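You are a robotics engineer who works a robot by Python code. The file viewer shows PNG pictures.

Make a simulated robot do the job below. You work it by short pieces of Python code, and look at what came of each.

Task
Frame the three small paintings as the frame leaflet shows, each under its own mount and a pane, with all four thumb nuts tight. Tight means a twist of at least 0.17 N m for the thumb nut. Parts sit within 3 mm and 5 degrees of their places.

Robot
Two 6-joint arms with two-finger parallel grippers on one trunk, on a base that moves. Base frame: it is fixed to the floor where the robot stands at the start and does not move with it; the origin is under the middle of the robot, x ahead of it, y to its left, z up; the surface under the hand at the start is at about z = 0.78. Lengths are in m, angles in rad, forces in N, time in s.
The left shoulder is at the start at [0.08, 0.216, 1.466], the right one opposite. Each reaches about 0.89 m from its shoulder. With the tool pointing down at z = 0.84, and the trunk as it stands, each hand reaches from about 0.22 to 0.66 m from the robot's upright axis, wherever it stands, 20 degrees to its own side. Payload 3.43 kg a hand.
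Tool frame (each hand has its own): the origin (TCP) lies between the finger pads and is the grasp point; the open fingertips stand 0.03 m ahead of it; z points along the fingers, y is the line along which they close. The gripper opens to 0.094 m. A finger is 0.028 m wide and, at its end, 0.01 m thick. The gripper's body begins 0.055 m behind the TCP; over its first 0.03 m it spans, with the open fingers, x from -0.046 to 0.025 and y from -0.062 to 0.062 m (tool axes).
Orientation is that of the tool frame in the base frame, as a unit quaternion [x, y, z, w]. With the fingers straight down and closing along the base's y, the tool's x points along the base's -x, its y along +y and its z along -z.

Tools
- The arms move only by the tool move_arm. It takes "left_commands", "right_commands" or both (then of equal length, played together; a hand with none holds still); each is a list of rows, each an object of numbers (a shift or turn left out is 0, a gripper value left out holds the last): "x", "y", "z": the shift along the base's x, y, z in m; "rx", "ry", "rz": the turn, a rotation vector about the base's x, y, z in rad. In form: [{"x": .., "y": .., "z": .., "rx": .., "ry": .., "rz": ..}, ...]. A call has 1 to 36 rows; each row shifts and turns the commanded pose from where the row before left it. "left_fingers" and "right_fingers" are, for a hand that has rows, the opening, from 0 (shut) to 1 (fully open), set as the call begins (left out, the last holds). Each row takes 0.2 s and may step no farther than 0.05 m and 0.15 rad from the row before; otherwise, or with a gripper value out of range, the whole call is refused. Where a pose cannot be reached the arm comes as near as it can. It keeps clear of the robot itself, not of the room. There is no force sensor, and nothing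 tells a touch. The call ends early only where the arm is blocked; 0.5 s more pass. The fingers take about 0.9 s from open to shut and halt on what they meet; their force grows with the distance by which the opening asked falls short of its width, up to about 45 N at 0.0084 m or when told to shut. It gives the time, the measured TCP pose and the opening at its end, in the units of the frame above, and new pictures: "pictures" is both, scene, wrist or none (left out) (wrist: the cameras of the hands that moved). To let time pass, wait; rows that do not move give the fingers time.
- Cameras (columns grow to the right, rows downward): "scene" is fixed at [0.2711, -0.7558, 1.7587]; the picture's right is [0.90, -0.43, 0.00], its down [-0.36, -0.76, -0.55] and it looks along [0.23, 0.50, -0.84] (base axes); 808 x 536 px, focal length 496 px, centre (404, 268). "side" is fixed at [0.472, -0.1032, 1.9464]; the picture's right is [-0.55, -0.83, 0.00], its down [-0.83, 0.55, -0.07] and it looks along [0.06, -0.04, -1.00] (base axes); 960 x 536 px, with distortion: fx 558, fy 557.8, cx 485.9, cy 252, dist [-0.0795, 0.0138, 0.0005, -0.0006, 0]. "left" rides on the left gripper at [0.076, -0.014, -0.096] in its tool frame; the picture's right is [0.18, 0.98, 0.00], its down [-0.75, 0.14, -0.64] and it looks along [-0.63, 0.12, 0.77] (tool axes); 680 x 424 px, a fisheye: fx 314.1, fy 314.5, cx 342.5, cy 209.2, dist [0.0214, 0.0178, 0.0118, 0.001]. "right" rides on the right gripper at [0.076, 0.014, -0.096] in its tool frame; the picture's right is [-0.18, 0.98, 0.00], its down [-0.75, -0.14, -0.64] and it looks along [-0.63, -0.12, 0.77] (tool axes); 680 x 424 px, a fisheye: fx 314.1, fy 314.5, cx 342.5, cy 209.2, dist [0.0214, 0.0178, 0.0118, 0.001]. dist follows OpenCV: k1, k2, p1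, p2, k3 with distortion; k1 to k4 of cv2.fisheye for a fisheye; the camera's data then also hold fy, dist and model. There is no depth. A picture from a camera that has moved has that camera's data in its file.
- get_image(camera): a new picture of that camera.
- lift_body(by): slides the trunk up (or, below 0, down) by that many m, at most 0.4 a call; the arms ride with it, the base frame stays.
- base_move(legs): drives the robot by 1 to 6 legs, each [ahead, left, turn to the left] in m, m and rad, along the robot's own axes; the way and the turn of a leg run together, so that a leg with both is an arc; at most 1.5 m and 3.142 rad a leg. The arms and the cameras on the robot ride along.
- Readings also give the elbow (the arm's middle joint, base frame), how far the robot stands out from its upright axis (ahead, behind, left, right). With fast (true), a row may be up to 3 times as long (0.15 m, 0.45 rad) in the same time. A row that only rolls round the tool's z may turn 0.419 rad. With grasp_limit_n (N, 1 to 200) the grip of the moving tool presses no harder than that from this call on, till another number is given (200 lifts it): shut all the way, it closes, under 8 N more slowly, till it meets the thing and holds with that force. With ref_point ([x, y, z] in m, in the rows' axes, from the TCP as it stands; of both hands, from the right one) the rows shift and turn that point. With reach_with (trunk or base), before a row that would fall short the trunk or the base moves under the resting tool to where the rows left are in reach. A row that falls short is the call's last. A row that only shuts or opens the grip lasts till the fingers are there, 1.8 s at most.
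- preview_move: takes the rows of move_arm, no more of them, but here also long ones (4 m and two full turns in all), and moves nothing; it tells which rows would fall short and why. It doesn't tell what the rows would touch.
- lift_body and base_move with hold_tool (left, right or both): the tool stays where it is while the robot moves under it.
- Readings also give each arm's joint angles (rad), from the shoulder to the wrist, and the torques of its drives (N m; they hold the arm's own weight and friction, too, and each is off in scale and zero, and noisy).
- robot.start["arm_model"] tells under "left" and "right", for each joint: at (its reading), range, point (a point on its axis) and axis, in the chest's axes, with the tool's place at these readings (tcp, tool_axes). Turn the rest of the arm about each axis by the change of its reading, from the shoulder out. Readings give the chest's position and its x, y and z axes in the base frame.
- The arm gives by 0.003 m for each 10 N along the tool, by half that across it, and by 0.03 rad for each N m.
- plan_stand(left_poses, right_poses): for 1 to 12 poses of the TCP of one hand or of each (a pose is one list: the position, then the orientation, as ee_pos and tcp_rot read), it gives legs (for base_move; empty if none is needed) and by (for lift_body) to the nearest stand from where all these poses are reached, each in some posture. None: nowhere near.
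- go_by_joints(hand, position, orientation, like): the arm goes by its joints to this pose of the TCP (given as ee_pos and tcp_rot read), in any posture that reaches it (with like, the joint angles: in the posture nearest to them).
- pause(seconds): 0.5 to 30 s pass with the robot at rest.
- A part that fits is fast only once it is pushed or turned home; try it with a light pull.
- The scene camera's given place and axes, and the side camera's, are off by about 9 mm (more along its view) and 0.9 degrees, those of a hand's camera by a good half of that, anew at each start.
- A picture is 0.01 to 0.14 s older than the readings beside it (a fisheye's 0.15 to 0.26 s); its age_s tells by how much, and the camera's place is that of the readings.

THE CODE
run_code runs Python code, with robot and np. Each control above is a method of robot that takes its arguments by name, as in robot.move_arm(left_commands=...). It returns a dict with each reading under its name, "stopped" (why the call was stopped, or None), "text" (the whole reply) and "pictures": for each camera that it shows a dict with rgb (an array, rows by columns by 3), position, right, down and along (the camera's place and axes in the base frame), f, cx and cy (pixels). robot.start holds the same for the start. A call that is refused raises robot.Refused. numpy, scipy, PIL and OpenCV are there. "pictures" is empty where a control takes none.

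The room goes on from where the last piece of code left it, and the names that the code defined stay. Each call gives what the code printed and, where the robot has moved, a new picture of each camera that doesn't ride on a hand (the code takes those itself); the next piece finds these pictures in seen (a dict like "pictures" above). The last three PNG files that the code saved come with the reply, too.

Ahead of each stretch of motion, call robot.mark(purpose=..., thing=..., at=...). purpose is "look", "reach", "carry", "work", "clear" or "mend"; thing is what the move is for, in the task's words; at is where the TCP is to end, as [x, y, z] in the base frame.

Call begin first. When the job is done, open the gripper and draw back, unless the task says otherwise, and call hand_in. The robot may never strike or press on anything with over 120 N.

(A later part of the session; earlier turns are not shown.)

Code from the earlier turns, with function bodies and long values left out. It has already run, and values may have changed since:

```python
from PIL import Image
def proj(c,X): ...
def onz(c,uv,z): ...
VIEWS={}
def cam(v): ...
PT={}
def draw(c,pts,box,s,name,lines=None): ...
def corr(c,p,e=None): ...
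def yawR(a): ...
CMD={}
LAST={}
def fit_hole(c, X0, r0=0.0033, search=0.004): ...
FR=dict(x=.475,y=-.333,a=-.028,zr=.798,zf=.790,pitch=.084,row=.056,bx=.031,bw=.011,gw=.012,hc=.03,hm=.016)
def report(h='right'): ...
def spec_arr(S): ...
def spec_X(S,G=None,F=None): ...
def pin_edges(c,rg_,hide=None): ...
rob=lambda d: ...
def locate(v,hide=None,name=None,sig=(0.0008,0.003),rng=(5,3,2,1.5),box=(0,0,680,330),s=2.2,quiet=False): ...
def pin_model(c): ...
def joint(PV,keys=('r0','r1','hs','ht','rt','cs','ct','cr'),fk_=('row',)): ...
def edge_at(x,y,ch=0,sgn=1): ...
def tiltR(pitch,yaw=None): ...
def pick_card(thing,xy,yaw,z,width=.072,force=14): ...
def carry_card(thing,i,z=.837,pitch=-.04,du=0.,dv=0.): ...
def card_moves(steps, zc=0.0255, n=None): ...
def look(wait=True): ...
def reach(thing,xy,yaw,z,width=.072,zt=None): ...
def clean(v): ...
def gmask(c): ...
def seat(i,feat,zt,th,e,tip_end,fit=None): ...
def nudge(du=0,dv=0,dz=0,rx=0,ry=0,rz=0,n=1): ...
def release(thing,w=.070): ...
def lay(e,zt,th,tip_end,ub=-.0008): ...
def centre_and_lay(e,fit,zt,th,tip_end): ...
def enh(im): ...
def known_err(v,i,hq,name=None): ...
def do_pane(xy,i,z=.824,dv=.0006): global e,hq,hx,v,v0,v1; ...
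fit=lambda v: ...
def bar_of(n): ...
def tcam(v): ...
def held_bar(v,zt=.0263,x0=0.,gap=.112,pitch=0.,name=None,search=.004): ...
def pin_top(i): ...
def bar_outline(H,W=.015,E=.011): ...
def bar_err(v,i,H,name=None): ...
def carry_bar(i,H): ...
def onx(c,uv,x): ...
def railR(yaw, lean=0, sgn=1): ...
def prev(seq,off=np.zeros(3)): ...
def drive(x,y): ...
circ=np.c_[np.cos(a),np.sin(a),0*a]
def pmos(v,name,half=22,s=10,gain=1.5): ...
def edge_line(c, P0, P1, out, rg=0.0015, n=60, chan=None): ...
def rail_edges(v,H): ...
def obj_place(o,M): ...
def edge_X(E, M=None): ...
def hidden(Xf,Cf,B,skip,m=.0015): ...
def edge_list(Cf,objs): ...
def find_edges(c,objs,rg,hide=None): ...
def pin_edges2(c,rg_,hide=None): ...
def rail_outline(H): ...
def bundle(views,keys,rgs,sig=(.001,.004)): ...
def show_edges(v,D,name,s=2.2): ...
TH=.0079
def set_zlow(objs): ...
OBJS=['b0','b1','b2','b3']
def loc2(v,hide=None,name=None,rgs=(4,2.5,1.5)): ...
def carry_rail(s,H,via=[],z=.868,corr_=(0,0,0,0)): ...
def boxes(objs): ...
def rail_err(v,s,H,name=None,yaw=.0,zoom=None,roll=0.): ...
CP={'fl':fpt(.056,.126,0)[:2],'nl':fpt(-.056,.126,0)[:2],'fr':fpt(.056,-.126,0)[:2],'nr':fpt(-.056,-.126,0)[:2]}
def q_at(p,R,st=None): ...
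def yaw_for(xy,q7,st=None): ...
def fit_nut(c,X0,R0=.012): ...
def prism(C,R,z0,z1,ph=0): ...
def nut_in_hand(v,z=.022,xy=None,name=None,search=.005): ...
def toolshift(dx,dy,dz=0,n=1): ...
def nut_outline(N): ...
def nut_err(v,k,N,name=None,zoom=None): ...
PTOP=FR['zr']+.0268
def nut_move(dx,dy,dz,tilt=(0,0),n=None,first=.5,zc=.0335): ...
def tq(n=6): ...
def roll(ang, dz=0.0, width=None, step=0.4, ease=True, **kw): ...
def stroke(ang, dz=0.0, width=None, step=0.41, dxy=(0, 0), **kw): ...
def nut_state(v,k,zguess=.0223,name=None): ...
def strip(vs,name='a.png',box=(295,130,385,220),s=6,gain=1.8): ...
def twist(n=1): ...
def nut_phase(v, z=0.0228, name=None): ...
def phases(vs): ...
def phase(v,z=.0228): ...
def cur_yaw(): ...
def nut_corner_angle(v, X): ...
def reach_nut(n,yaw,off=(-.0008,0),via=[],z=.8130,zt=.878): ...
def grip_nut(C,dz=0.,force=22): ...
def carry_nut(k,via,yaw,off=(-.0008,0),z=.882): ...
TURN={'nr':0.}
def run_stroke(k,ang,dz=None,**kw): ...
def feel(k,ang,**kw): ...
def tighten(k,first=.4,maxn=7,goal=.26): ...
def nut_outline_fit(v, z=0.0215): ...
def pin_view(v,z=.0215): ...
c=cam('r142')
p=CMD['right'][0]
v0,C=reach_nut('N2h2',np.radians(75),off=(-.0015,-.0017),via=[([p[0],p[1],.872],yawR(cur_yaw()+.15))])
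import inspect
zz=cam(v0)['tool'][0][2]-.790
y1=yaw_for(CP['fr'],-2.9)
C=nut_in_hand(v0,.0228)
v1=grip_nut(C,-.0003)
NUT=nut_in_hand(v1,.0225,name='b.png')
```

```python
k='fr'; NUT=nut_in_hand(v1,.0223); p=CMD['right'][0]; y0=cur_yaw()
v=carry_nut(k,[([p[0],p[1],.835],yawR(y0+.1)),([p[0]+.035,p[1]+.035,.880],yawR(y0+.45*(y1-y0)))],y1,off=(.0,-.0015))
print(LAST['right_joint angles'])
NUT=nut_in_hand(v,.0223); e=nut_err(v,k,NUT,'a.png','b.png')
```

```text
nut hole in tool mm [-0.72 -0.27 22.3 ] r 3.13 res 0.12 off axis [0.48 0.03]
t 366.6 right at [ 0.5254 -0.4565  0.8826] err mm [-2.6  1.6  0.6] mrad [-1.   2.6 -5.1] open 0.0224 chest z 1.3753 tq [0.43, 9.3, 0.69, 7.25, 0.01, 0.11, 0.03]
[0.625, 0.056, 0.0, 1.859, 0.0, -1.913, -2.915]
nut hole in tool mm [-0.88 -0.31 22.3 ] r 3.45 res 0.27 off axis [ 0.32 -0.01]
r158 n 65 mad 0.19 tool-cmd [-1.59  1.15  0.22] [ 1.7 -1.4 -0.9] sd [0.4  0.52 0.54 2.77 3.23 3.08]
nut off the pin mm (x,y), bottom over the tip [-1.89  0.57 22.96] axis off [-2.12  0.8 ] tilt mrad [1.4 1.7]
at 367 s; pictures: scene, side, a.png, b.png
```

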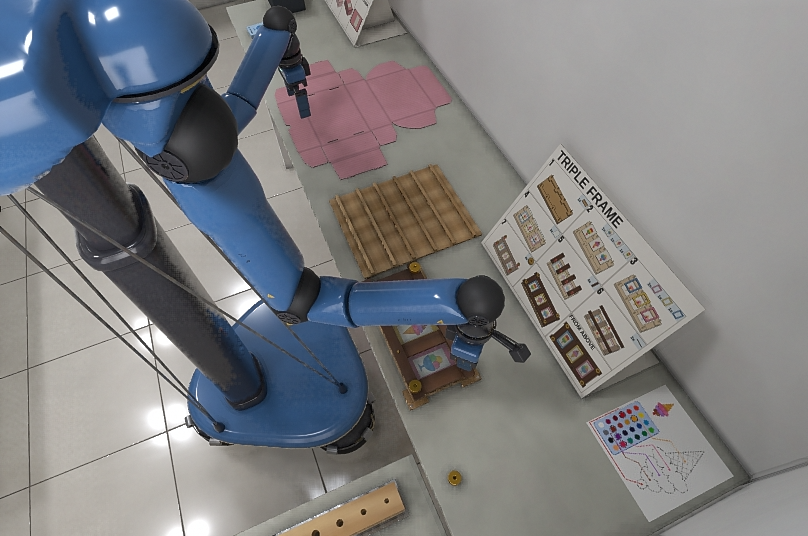

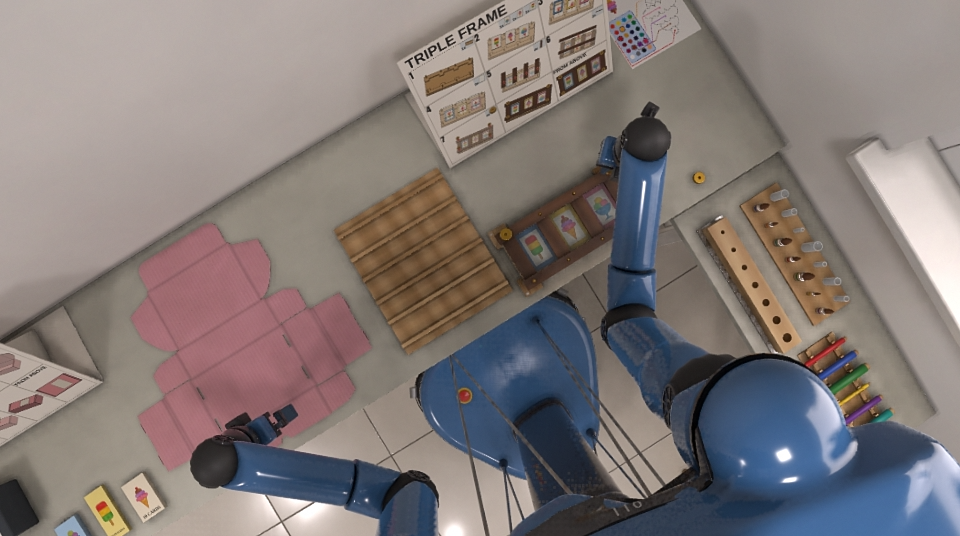

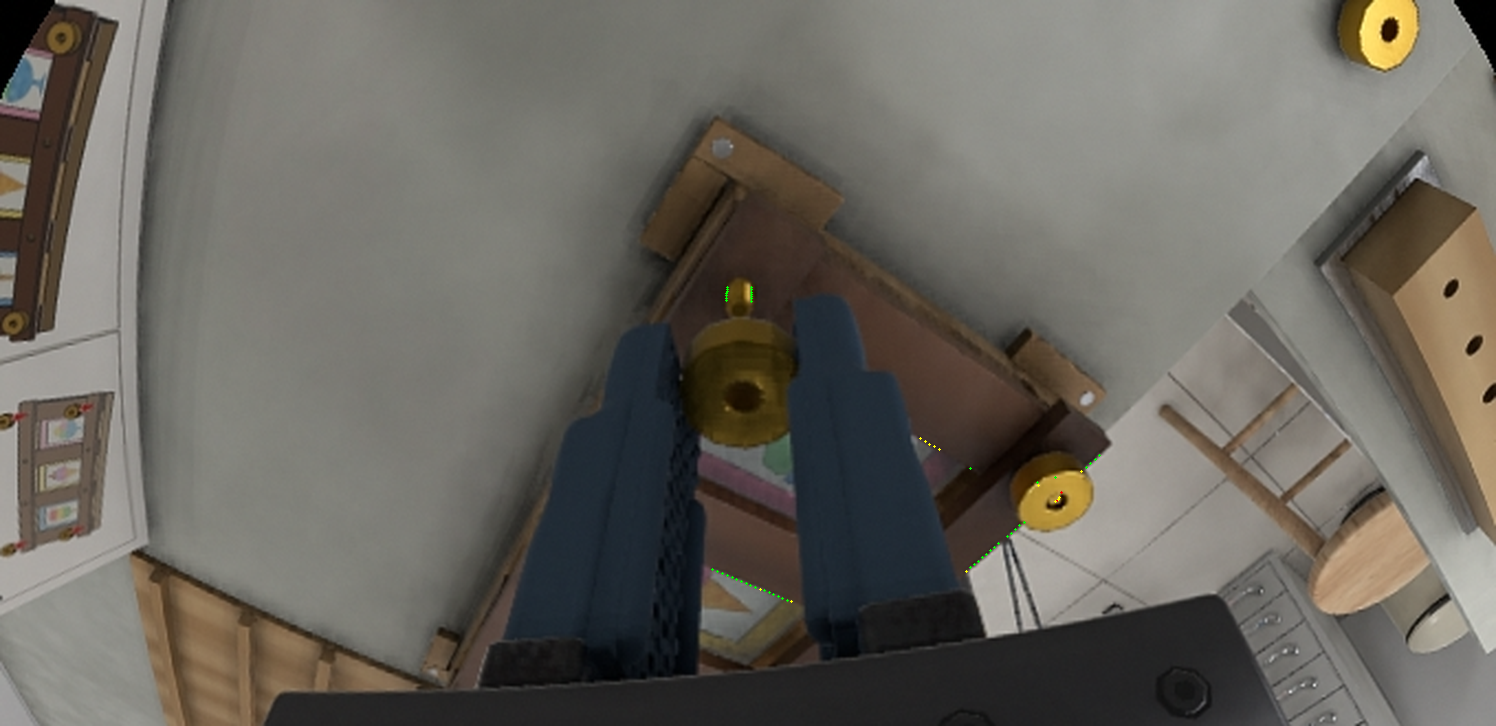

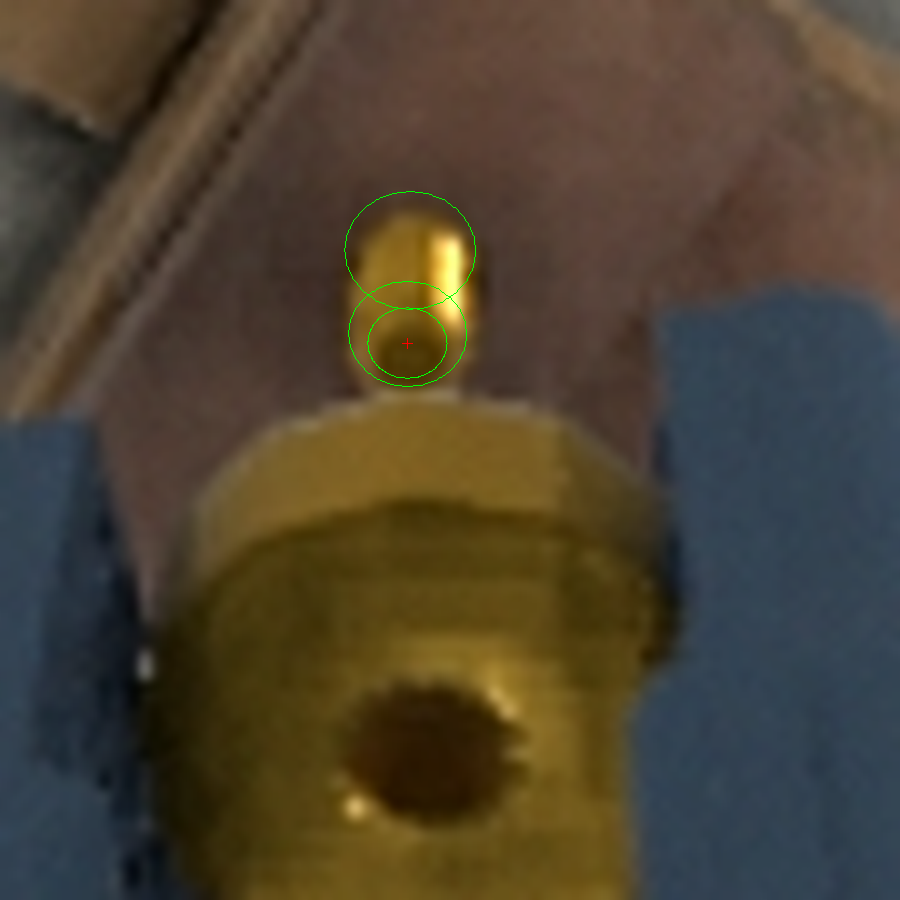

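```python
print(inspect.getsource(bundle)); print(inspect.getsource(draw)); print(type(OBJS), OBJS[:3] if isinstance(OBJS,list) else OBJS)
c=cam(v); im=c['rgb'][40:200,270:430].astype(float); im=np.clip((im-30)*2.6,0,255).astype(np.uint8)
Image.fromarray(im).resize((1120,1120),Image.BICUBIC).save('a.png')
```

```text
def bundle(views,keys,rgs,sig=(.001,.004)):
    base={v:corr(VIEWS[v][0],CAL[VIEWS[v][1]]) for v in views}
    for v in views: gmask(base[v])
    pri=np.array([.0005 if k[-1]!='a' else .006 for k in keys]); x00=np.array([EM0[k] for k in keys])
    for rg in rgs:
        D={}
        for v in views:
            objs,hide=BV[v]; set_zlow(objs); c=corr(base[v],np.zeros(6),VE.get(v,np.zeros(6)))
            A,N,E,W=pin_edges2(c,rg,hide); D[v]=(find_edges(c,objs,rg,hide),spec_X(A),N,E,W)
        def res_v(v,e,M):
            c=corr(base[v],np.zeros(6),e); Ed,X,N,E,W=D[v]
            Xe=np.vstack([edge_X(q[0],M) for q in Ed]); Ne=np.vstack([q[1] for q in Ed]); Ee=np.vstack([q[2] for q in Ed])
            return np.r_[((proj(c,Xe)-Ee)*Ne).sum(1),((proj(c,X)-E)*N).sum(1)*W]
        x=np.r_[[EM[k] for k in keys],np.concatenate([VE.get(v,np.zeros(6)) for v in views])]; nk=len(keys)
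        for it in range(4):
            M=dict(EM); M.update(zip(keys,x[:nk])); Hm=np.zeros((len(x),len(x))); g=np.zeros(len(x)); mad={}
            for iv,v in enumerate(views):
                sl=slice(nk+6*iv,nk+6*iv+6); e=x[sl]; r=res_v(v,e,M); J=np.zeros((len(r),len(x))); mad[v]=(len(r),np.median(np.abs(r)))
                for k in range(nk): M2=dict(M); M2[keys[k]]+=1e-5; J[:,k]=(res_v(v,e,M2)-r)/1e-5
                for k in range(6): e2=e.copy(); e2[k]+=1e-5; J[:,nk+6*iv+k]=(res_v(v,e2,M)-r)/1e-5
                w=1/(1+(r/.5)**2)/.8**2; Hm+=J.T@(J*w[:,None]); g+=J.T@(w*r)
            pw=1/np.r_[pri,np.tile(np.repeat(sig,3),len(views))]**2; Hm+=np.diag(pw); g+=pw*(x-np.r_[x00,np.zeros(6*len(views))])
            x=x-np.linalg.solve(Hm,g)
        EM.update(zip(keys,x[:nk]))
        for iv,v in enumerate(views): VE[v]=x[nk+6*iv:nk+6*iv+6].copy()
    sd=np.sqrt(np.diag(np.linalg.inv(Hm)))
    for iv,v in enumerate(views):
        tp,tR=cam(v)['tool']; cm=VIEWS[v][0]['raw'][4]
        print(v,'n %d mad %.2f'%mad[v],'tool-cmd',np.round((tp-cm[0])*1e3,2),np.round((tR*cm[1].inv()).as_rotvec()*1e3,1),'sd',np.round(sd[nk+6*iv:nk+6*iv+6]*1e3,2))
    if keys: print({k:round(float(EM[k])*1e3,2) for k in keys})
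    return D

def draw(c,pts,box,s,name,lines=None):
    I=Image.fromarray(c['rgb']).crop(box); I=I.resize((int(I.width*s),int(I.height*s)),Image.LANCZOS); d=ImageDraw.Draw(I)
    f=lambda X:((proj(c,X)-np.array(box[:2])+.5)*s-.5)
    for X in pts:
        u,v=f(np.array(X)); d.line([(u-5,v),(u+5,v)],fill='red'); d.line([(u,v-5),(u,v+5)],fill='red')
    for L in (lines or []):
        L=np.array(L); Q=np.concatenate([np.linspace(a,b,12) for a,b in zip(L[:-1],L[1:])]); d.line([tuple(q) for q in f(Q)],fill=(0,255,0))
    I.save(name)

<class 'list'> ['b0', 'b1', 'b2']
at 367 s; pictures: a.png
```

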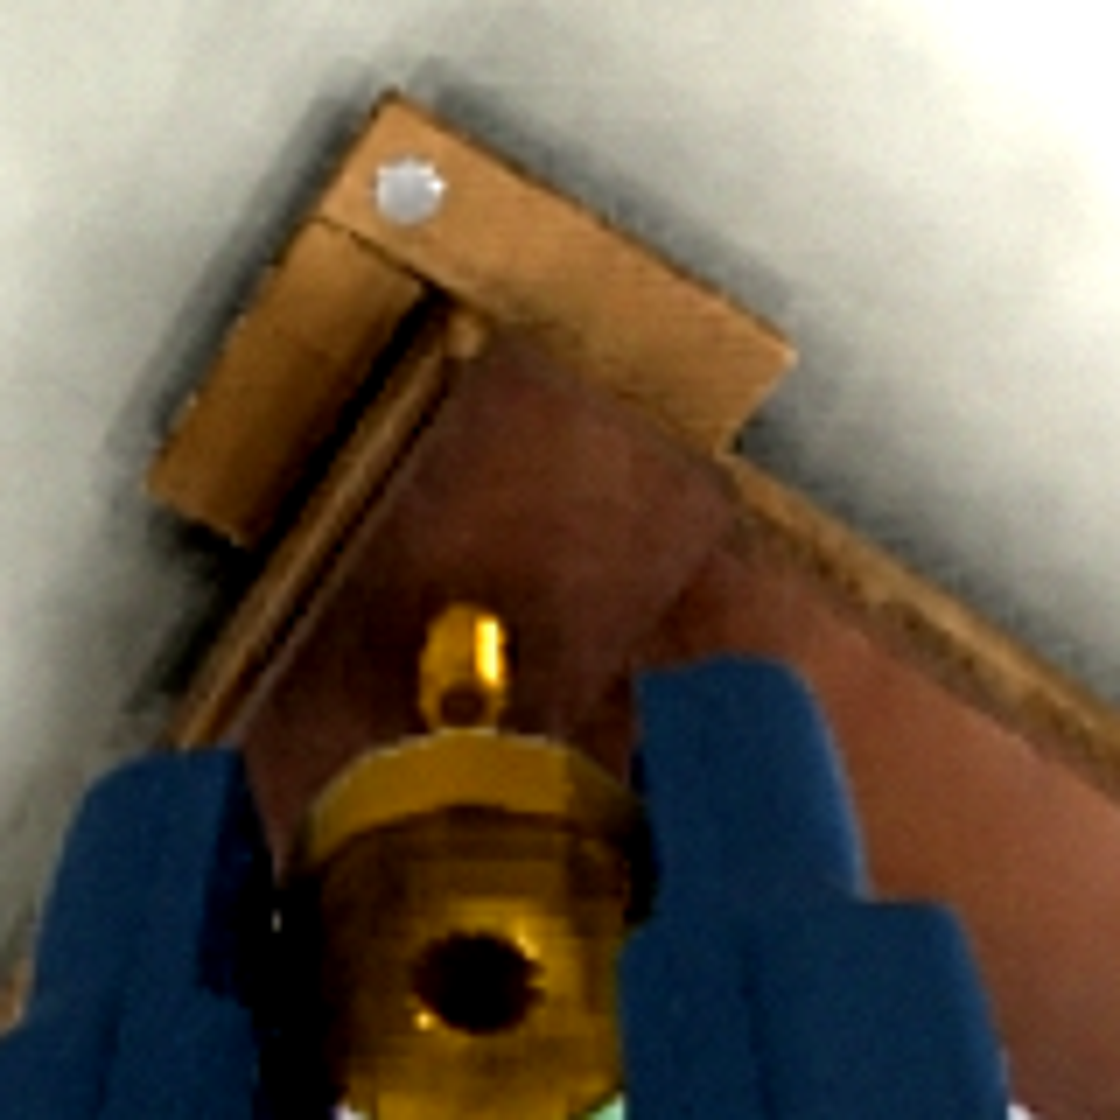

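```python
hv=[w for w in VIEWS if VIEWS[w][1]=='right' and 'raw' in VIEWS[w][0] and abs(VIEWS[w][0]['raw'][4][0][2]-.882)<.0005 and int(w[1:])>110] if True else []
print(hv)
ims=[]
for w in hv:
    c=dict(cam(w)); c['rgb']=np.clip(c['rgb']*1.8,0,255).astype(np.uint8); tp,tR=c['tool']
    kk=min(CP,key=lambda q:np.linalg.norm(CP[q]-tp[:2])); T_=np.r_[CP[kk],PTOP]; print(w,kk,tp,np.round((tp-VIEWS[w][0]['raw'][4][0])*1e3,2),proj(c,T_))
    draw(c,[T_],(315,115,360,165),12,'/tmp/t.png',[T_+.002*circ,np.r_[CP[kk],FR['zr']+2*TH]+.003*circ]); ims.append(np.array(Image.open('/tmp/t.png')))
Image.fromarray(np.hstack(ims[-3:])).save('a.png')
```

```text
Traceback (most recent call last):
  File "code172", line 1, in <module>
    hv=[w for w in VIEWS if VIEWS[w][1]=='right' and 'raw' in VIEWS[w][0] and abs(VIEWS[w][0]['raw'][4][0][2]-.882)<.0005 and int(w[1:])>110] if True else []
                                                                                  ~~~~~~~~~~~~~~~~~~~~~^^^
TypeError: 'NoneType' object is not subscriptable
at 367 s; pictures: none, as the robot has not moved
```

```python
hv=[w for w in VIEWS if w[0]=='r' and w[1:].isdigit() and int(w[1:])>110 and abs(VIEWS[w][0]['raw'][4][0][2]-.882)<.0015]
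print(hv)
ims=[]
for w in hv:
    c=dict(cam(w)); c['rgb']=np.clip(c['rgb']*1.8,0,255).astype(np.uint8); tp,tR=c['tool']
    kk=min(CP,key=lambda q:np.linalg.norm(CP[q]-tp[:2])); T_=np.r_[CP[kk],PTOP]; print(w,kk,tp,np.round((tp-VIEWS[w][0]['raw'][4][0])*1e3,2),proj(c,T_))
    if np.linalg.norm(CP[kk]-tp[:2])>.01: continue
    draw(c,[T_],(315,115,360,165),12,'/tmp/t.png',[T_+.002*circ,np.r_[CP[kk],FR['zr']+2*TH]+.003*circ]); ims.append(np.array(Image.open('/tmp/t.png')))
Image.fromarray(np.hstack(ims[-3:])).save('a.png')
```

```text
['r119', 'r141', 'r144', 'r158']
r119 fl [ 0.5344 -0.2058  0.8813] [-0.86 -2.79 -0.69] [335.7435 142.0881]
r141 nr [ 0.4612 -0.4315  0.882 ] [ 5.24  6.89 -0.04] [246.9611 156.8628]
r144 nr [ 0.4162 -0.453   0.8826] [1.17 1.25 0.62] [339.0262 138.8794]
r158 fr [ 0.5264 -0.457   0.8822] [-1.59  1.15  0.22] [335.2937 138.8801]
at 367 s; pictures: t.png, a.png
```

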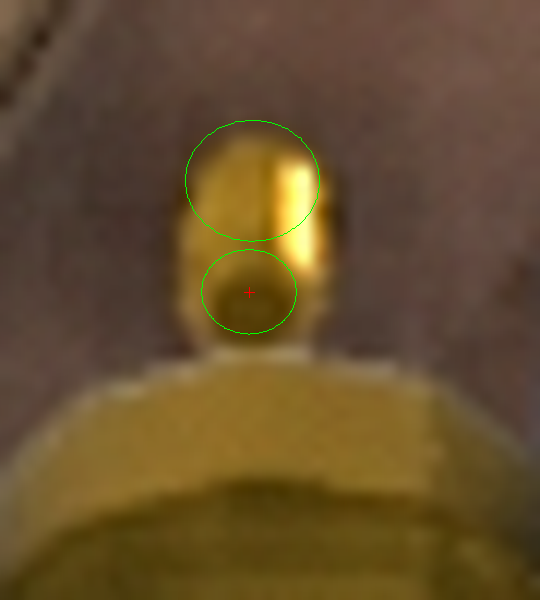

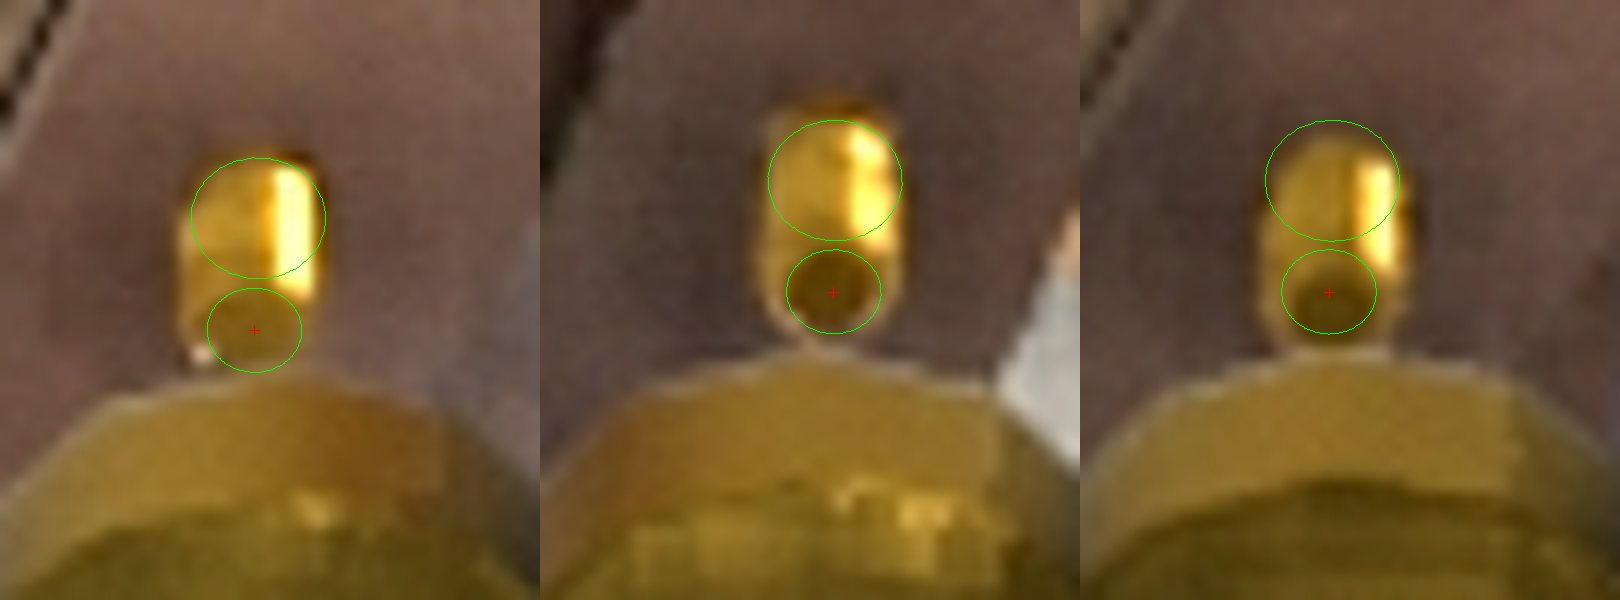

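```python
nut_move(.00125,.0002,-.0215,tilt=(.0,.0),zc=NUT[2]+.012)
v=look(); e=nut_err(v,k,NUT,'a.png')
```

```text
t 368.2 right at [ 0.5258 -0.4558  0.8607] err mm [-3.4  2.1  0.2] mrad [ 1.8 -0.8  3.9] open 0.0224 chest z 1.3754 tq [-0.4, 9.96, 0.75, 6.9, -0.05, 0.19, 0.1]
r159 n 59 mad 0.19 tool-cmd [ 0.2   1.29 -0.28] [ 1.5 -1.4  2.7] sd [0.38 0.42 0.51 2.74 3.22 3.4 ]
nut off the pin mm (x,y), bottom over the tip [1.14 0.91 0.96] axis off [0.92 1.14] tilt mrad [1.4 1.5]
at 369 s; pictures: scene, side, a.png
```

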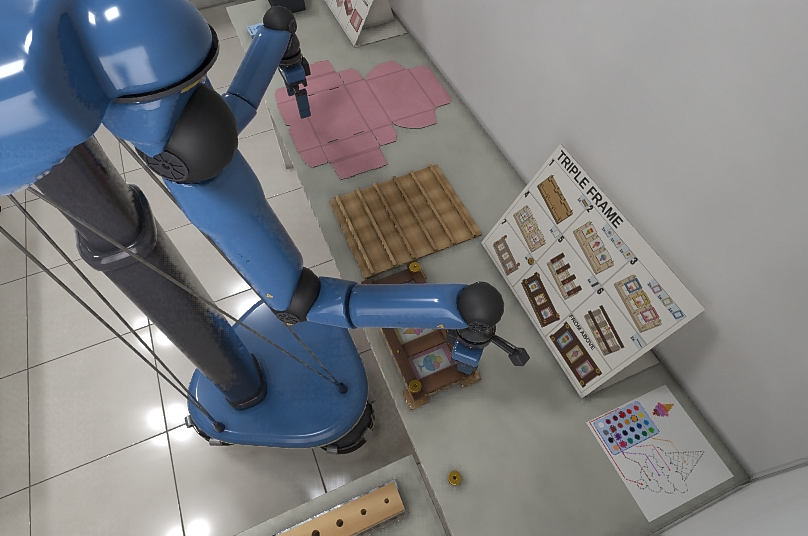

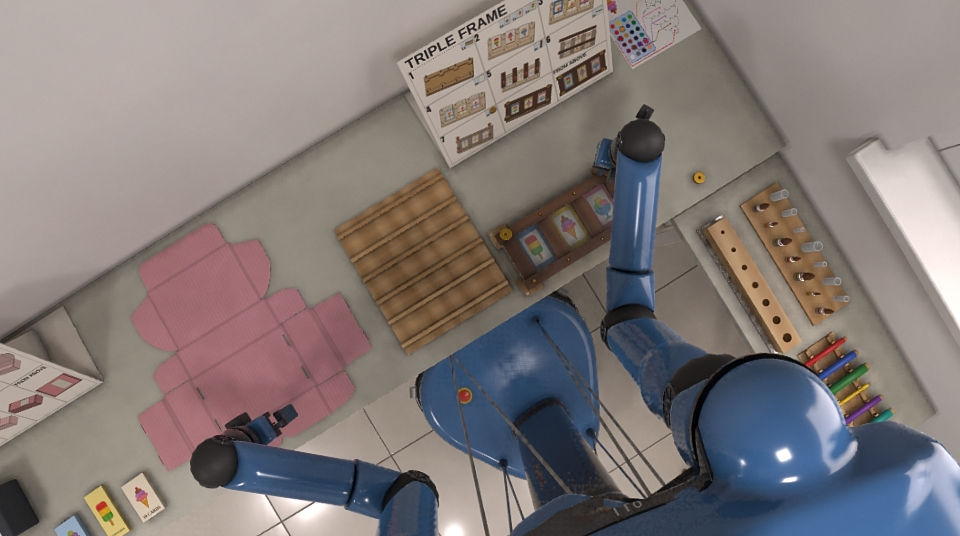

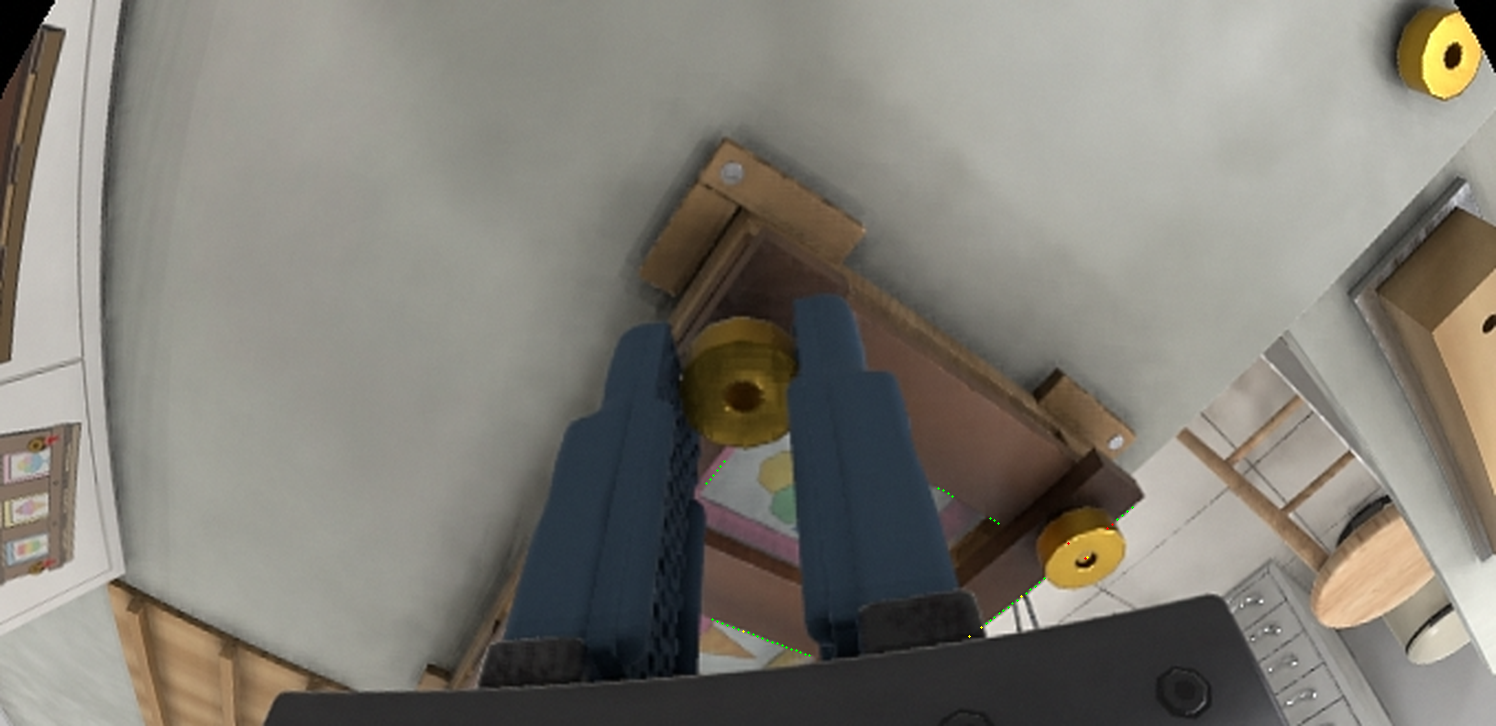

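```python
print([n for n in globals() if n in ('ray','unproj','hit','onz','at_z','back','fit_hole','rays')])
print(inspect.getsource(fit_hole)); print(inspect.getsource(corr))
def blob(c,uv,r=7):
    u,v_=int(round(uv[0])),int(round(uv[1])); P=c['rgb'][v_-r:v_+r+1,u-r:u+r+1].astype(float); w=np.clip(P[...,2]-P[...,0]*.85,0,None); w=np.clip(w/np.percentile(w,92),0,1); w[w<.15]=0
    yy,xx=np.mgrid[-r:r+1,-r:r+1]; return np.array([u+(w*xx).sum()/w.sum(),v_+(w*yy).sum()/w.sum()])
S={'r158':[(722/2.2,147/2.2),(1086/2.2,398/2.2)],'r159':[(732/2.2,172/2.2),(1116/2.2,442/2.2)]}
for w in S: print(w,[blob(cam(w),q,r) for q,r in zip(S[w],(7,5))])
```

```text
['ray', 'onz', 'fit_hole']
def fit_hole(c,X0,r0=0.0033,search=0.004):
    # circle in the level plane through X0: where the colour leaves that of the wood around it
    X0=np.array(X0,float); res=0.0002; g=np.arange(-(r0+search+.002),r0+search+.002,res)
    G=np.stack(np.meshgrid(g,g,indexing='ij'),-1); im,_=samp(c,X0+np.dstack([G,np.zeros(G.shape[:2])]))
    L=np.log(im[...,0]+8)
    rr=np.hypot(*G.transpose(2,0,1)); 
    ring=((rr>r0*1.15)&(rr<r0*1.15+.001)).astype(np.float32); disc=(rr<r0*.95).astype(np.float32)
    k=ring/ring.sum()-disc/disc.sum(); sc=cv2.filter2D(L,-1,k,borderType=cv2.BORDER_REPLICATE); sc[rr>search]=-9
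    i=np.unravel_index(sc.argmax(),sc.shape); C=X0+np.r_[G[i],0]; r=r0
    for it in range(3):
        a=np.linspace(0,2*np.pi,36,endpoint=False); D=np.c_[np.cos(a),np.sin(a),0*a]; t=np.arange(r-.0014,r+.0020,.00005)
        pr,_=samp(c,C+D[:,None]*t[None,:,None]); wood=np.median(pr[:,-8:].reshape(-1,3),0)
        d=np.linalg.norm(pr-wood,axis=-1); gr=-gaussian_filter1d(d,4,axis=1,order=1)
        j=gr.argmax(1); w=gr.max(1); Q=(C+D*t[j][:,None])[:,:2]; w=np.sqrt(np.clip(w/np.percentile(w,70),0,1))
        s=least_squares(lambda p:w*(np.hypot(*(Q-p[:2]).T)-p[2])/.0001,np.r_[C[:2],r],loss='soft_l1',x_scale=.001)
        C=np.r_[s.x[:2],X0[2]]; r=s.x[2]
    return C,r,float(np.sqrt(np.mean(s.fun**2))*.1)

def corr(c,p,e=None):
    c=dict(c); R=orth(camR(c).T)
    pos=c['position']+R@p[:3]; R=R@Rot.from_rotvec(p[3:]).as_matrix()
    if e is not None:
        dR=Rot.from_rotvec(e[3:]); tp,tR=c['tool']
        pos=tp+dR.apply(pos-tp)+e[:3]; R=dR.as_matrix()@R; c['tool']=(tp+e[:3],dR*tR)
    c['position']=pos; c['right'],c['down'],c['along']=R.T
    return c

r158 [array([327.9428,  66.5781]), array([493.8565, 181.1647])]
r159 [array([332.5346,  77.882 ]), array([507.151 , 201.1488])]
at 369 s; pictures: none, as the robot has not moved
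```

```python
for zs in (.786,.790,.794):
    for i in (0,1):
        X=[onz(cam(w),blob(cam(w),S[w][i],(7,5)[i]),zs) for w in S]; print(zs,i,np.round(X[0],4),np.round((X[1]-X[0])*1e3,2))
for nm,X0 in (('N3',PT['N3h2']),('nr',np.r_[CP['nr'],.826])):
    X=[fit_hole(cam(w),X0,search=.003) for w in S]; print(nm,[np.round((x[0]-X0)*1e3,2) for x in X],[x[1:] for x in X])
```

```text
0.786 0 [[ 0.5461 -0.4779  0.786 ]] [[ 0.09 -0.64  0.  ]]
0.786 1 [[ 0.4005 -0.474   0.786 ]] [[0.18 0.21 0.  ]]
0.79 0 [[ 0.5465 -0.4789  0.79  ]] [[ 0.22 -0.73  0.  ]]
0.79 1 [[ 0.4041 -0.475   0.79  ]] [[0.75 0.08 0.  ]]
0.794 0 [[ 0.5469 -0.4798  0.794 ]] [[ 0.35 -0.83  0.  ]]
0.794 1 [[ 0.4077 -0.476   0.794 ]] [[ 1.32 -0.06  0.  ]]
N3 [array([0.44, 1.96, 0.  ]), array([-0.35,  2.16,  0.  ])] [(np.float64(0.003567009765363926), 0.1268722302968461), (np.float64(0.0034923893498958404), 0.20558526504281116)]
nr [array([-0.39,  0.17,  0.  ]), array([-0.31,  0.53,  0.  ])] [(np.float64(0.0034202950732042992), 0.1668980370803139), (np.float64(0.003204222159050053), 0.2069537936186893)]
at 369 s; pictures: none, as the robot has not moved
```

```python
robot.mark(purpose='work',thing='a thumb nut',at=[CP[k][0],CP[k][1],.849])
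nut_move(-.0015,-.0008,-.0065,first=.1,n=4,zc=NUT[2]+.012)
v=look(); e=nut_err(v,k,NUT); N_=nut_in_hand(v,NUT[2],name='b.png')
SCR=onz(cam('r158'),blob(cam('r158'),S['r158'][0]),.788)[0]
def scr_off(v):
    c=cam(v); d=onz(c,blob(c,proj(c,SCR)),.788)[0]-SCR; print('screw off',np.round(d*1e3,2),'-> pin at CP +',np.round(d[:2]*1e3+[-.65,.75],2)); return d
scr_off(v); Image.fromarray(pin_view(v)).save('a.png')
```

```text
t 369.9 right at [ 0.5247 -0.4571  0.8529] err mm [-3.   1.6 -1.1] mrad [4.5 0.2 3.9] open 0.0224 chest z 1.3753 tq [1.38, 11.17, 0.79, 7.34, -0.84, 0.51, 0.1]
r160 n 46 mad 0.48 tool-cmd [-2.47  2.26 -1.79] [ 6.5 -2.7  4.2] sd [0.4  0.48 0.52 2.98 3.4  3.56]
nut off the pin mm (x,y), bottom over the tip [-2.98  1.24 -7.04] axis off [-3.21  1.47] tilt mrad [2.7 6.5]
nut hole in tool mm [-0.86 -0.27 22.3 ] r 3.40 res 0.25 off axis [0.34 0.03]
screw off [-2.03 -0.03  0.  ] -> pin at CP + [-2.68  0.72]
r160 [ 0.02 -0.23 21.5 ] 12.24
at 370 s; pictures: scene, side, b.png, a.png
```

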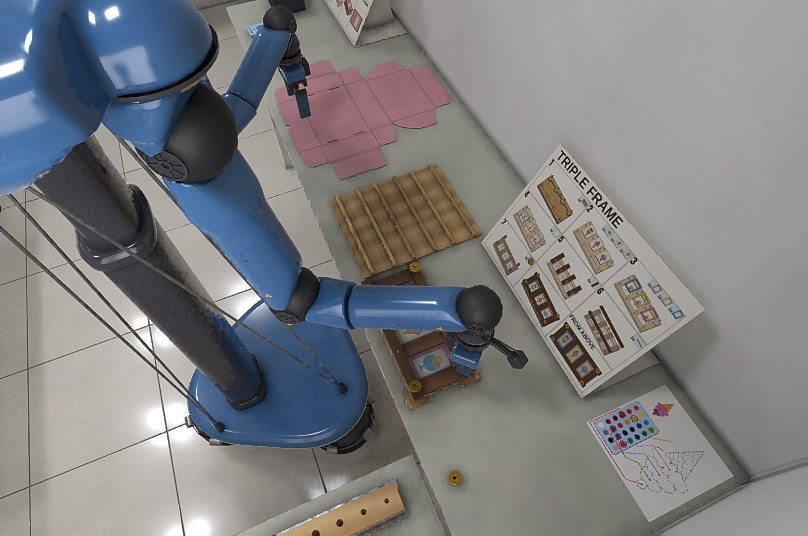

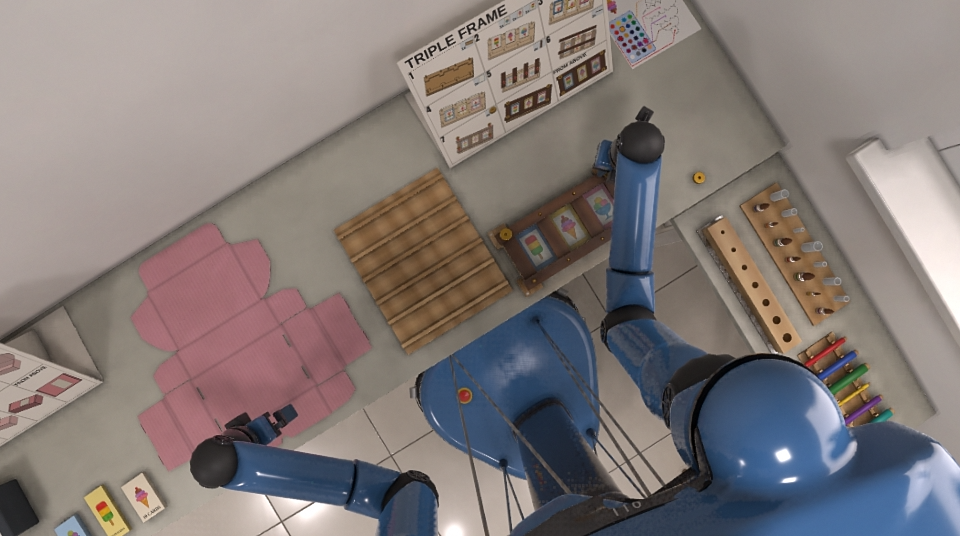

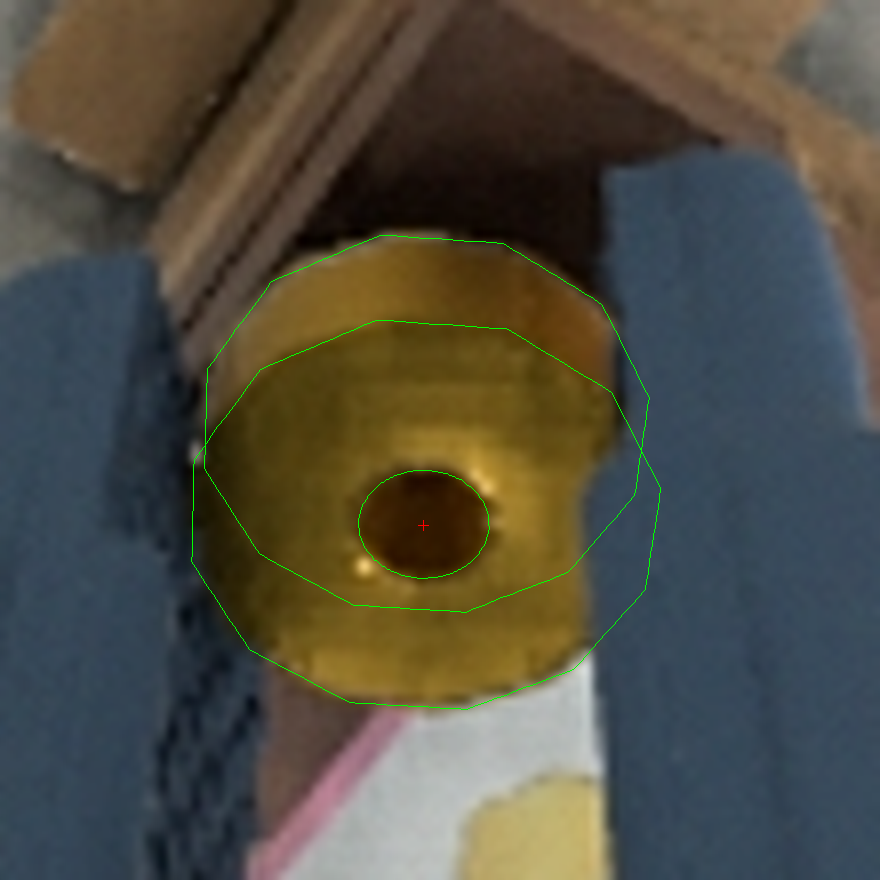

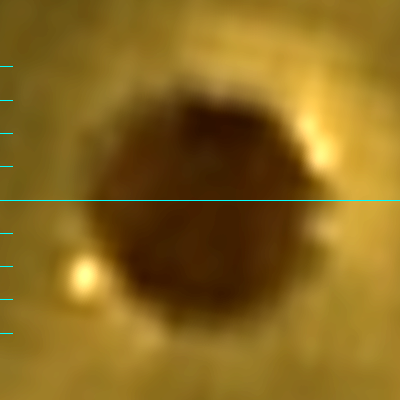

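```python
TURN[k]=0; run_stroke(k,5.80,-.0018,dxy=(.0002,.0004))
v=look(); report(); X=nut_state(v,k,NUT[2],'b.png'); Image.fromarray(pin_view(v)).save('a.png')
```

```text
t 373.9 right at [ 0.5253 -0.4562  0.8513] err mm [-2.6  2.1 -0.9] mrad [ 3.6 -2.7 -0.7] open 0.0224 chest z 1.3753 tq [1.11, 10.59, 0.72, 8.02, -0.71, 0.33, 0.09]
q7 2.885
turned so far 5.80 rad
t 374.4 right at [ 0.5253 -0.4562  0.8513] err mm [-2.6  2.1 -0.9] mrad [ 3.6 -2.7 -0.7] open 0.0224 chest z 1.3753 tq [1.11, 10.72, 0.74, 7.68, -0.71, 0.36, 0.06]
r161 n 121 mad 0.12 tool-cmd [ 0.39  1.11 -0.48] [ 4.3 -2.1 -2.5] sd [0.35 0.19 0.49 1.89 3.59 1.75]
nut hole in tool mm [-0.93 -0.15 22.3 ] r 3.47 res 0.23 off axis [0.27 0.15]
nut top by the ray 0.8299, if held at the guess 0.8294; seated would be 0.8260; lateral miss 0.25 mm
r161 [ 0.17 -0.51 21.5 ] 12.07
at 374 s; pictures: scene, side, b.png, a.png
```

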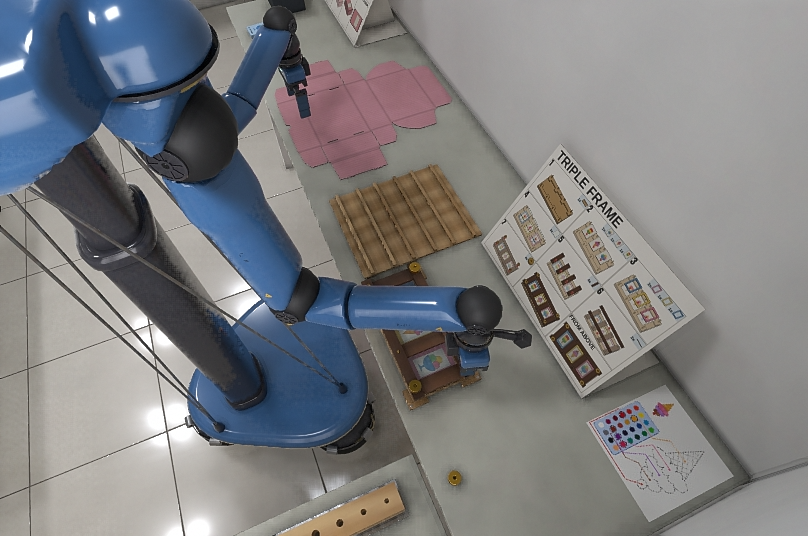

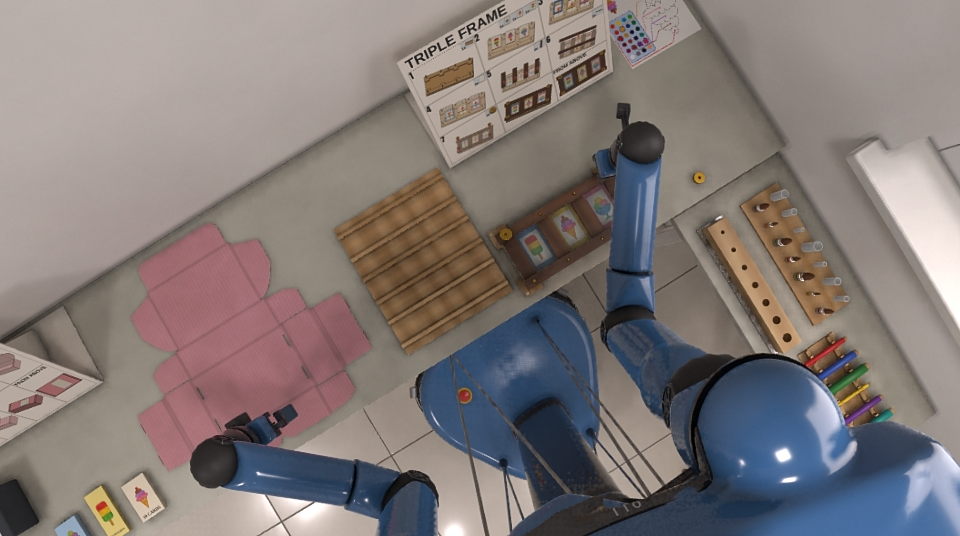

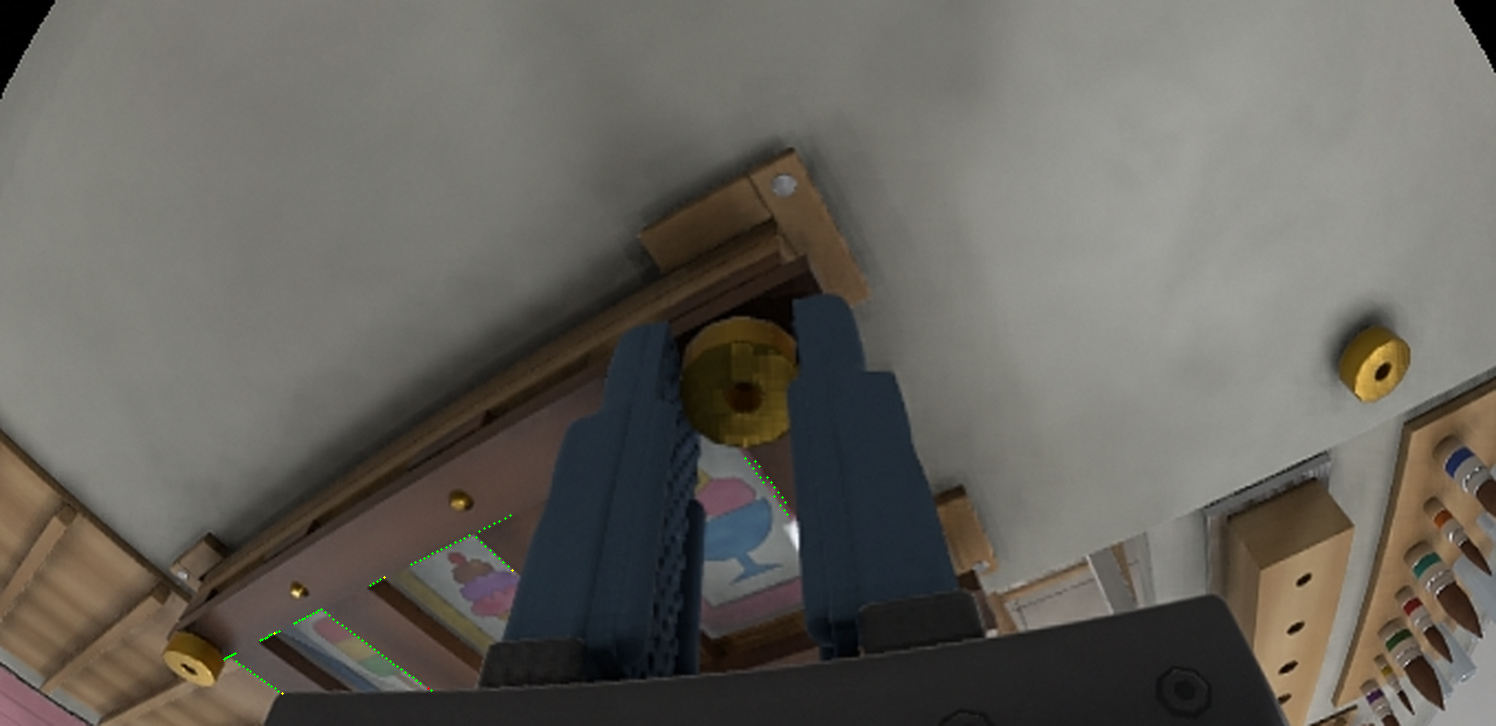

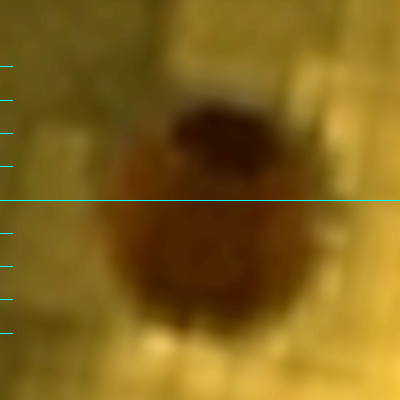

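```python
W=np.radians(315)
stroke(-W,-.0002,width=.033); run_stroke(k,W,-.0010,width=0,grasp_limit_n=16)
v=look(); report(); X=nut_state(v,k,NUT[2]); P1=pin_view(v); print(LAST['right_opening'])
if LAST['right_opening']<.0230:
    stroke(-W,0,width=.033); run_stroke(k,W,-.0010,width=0,grasp_limit_n=16)
    v=look(); report(); X=nut_state(v,k,NUT[2]); P2=pin_view(v); P1=np.hstack([P1,P2])
Image.fromarray(P1).save('a.png')
```

```text
t 378.2 right at [ 0.5273 -0.4575  0.8523] err mm [-0.6  0.8  0.3] mrad [-1.7  1.1  0.6] open 0.0334 chest z 1.3753 tq [-0.14, 9.52, 0.68, 6.85, -0.09, 0.17, 0.05]
q7 -2.611
t 382.8 right at [ 0.5277 -0.4572  0.8518] err mm [-0.2  1.1  0.8] mrad [ 3.2 -4.7 -5. ] open 0.0224 chest z 1.3753 tq [1.03, 8.88, 0.76, 6.76, -0.65, -0.1, 0.1]
q7 2.89
turned so far 11.30 rad
t 383.3 right at [ 0.5278 -0.4572  0.8518] err mm [-0.1  1.1  0.8] mrad [ 3.2 -4.7 -5. ] open 0.0223 chest z 1.3753 tq [1.07, 8.85, 0.91, 6.82, -0.69, -0.07, 0.05]
r162 n 117 mad 0.11 tool-cmd [1.36 0.63 0.7 ] [ 4.4 -3.9 -7.4] sd [0.37 0.21 0.5  1.92 3.61 1.78]
nut hole in tool mm [-1.38 -0.31 22.3 ] r 3.49 res 0.35 off axis [-0.18 -0.01]
nut top by the ray 0.8290, if held at the guess 0.8294; seated would be 0.8260; lateral miss 0.03 mm
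r162 [-0.44 -0.43 21.5 ] 12.01
0.0223
t 387.3 right at [ 0.5269 -0.4573  0.8518] err mm [-1.   1.   0.8] mrad [-1.1 -1.7  7.8] open 0.0326 chest z 1.3753 tq [-0.27, 9.86, 0.77, 6.68, -0.11, 0.11, 0.07]
q7 -2.616
t 391.8 right at [ 0.5264 -0.4582  0.8499] err mm [-1.5  0.1 -0.1] mrad [ 1.6 -2.3 -0.7] open 0.0224 chest z 1.3754 tq [1.02, 9.8, 0.86, 6.83, -0.57, 0.24, 0.12]
q7 2.887
turned so far 16.80 rad
t 392.3 right at [ 0.5264 -0.4582  0.8499] err mm [-1.5  0.1 -0.1] mrad [ 3.2 -4.7 -3. ] open 0.0224 chest z 1.3753 tq [0.99, 9.86, 0.84, 7.01, -0.6, 0.27, 0.09]
r163 n 109 mad 0.11 tool-cmd [0.9  0.88 0.46] [ 2.  -3.4 -7.3] sd [0.37 0.24 0.52 1.96 3.67 1.87]
nut hole in tool mm [-2.86 -0.25 22.3 ] r 2.22 res 0.58 off axis [-1.66  0.05]
nut top by the ray 0.8305, if held at the guess 0.8282; seated would be 0.8260; lateral miss 0.47 mm
r163 [-0.27 -0.44 21.5 ] 12.05
at 392 s; pictures: scene, side, a.png
```

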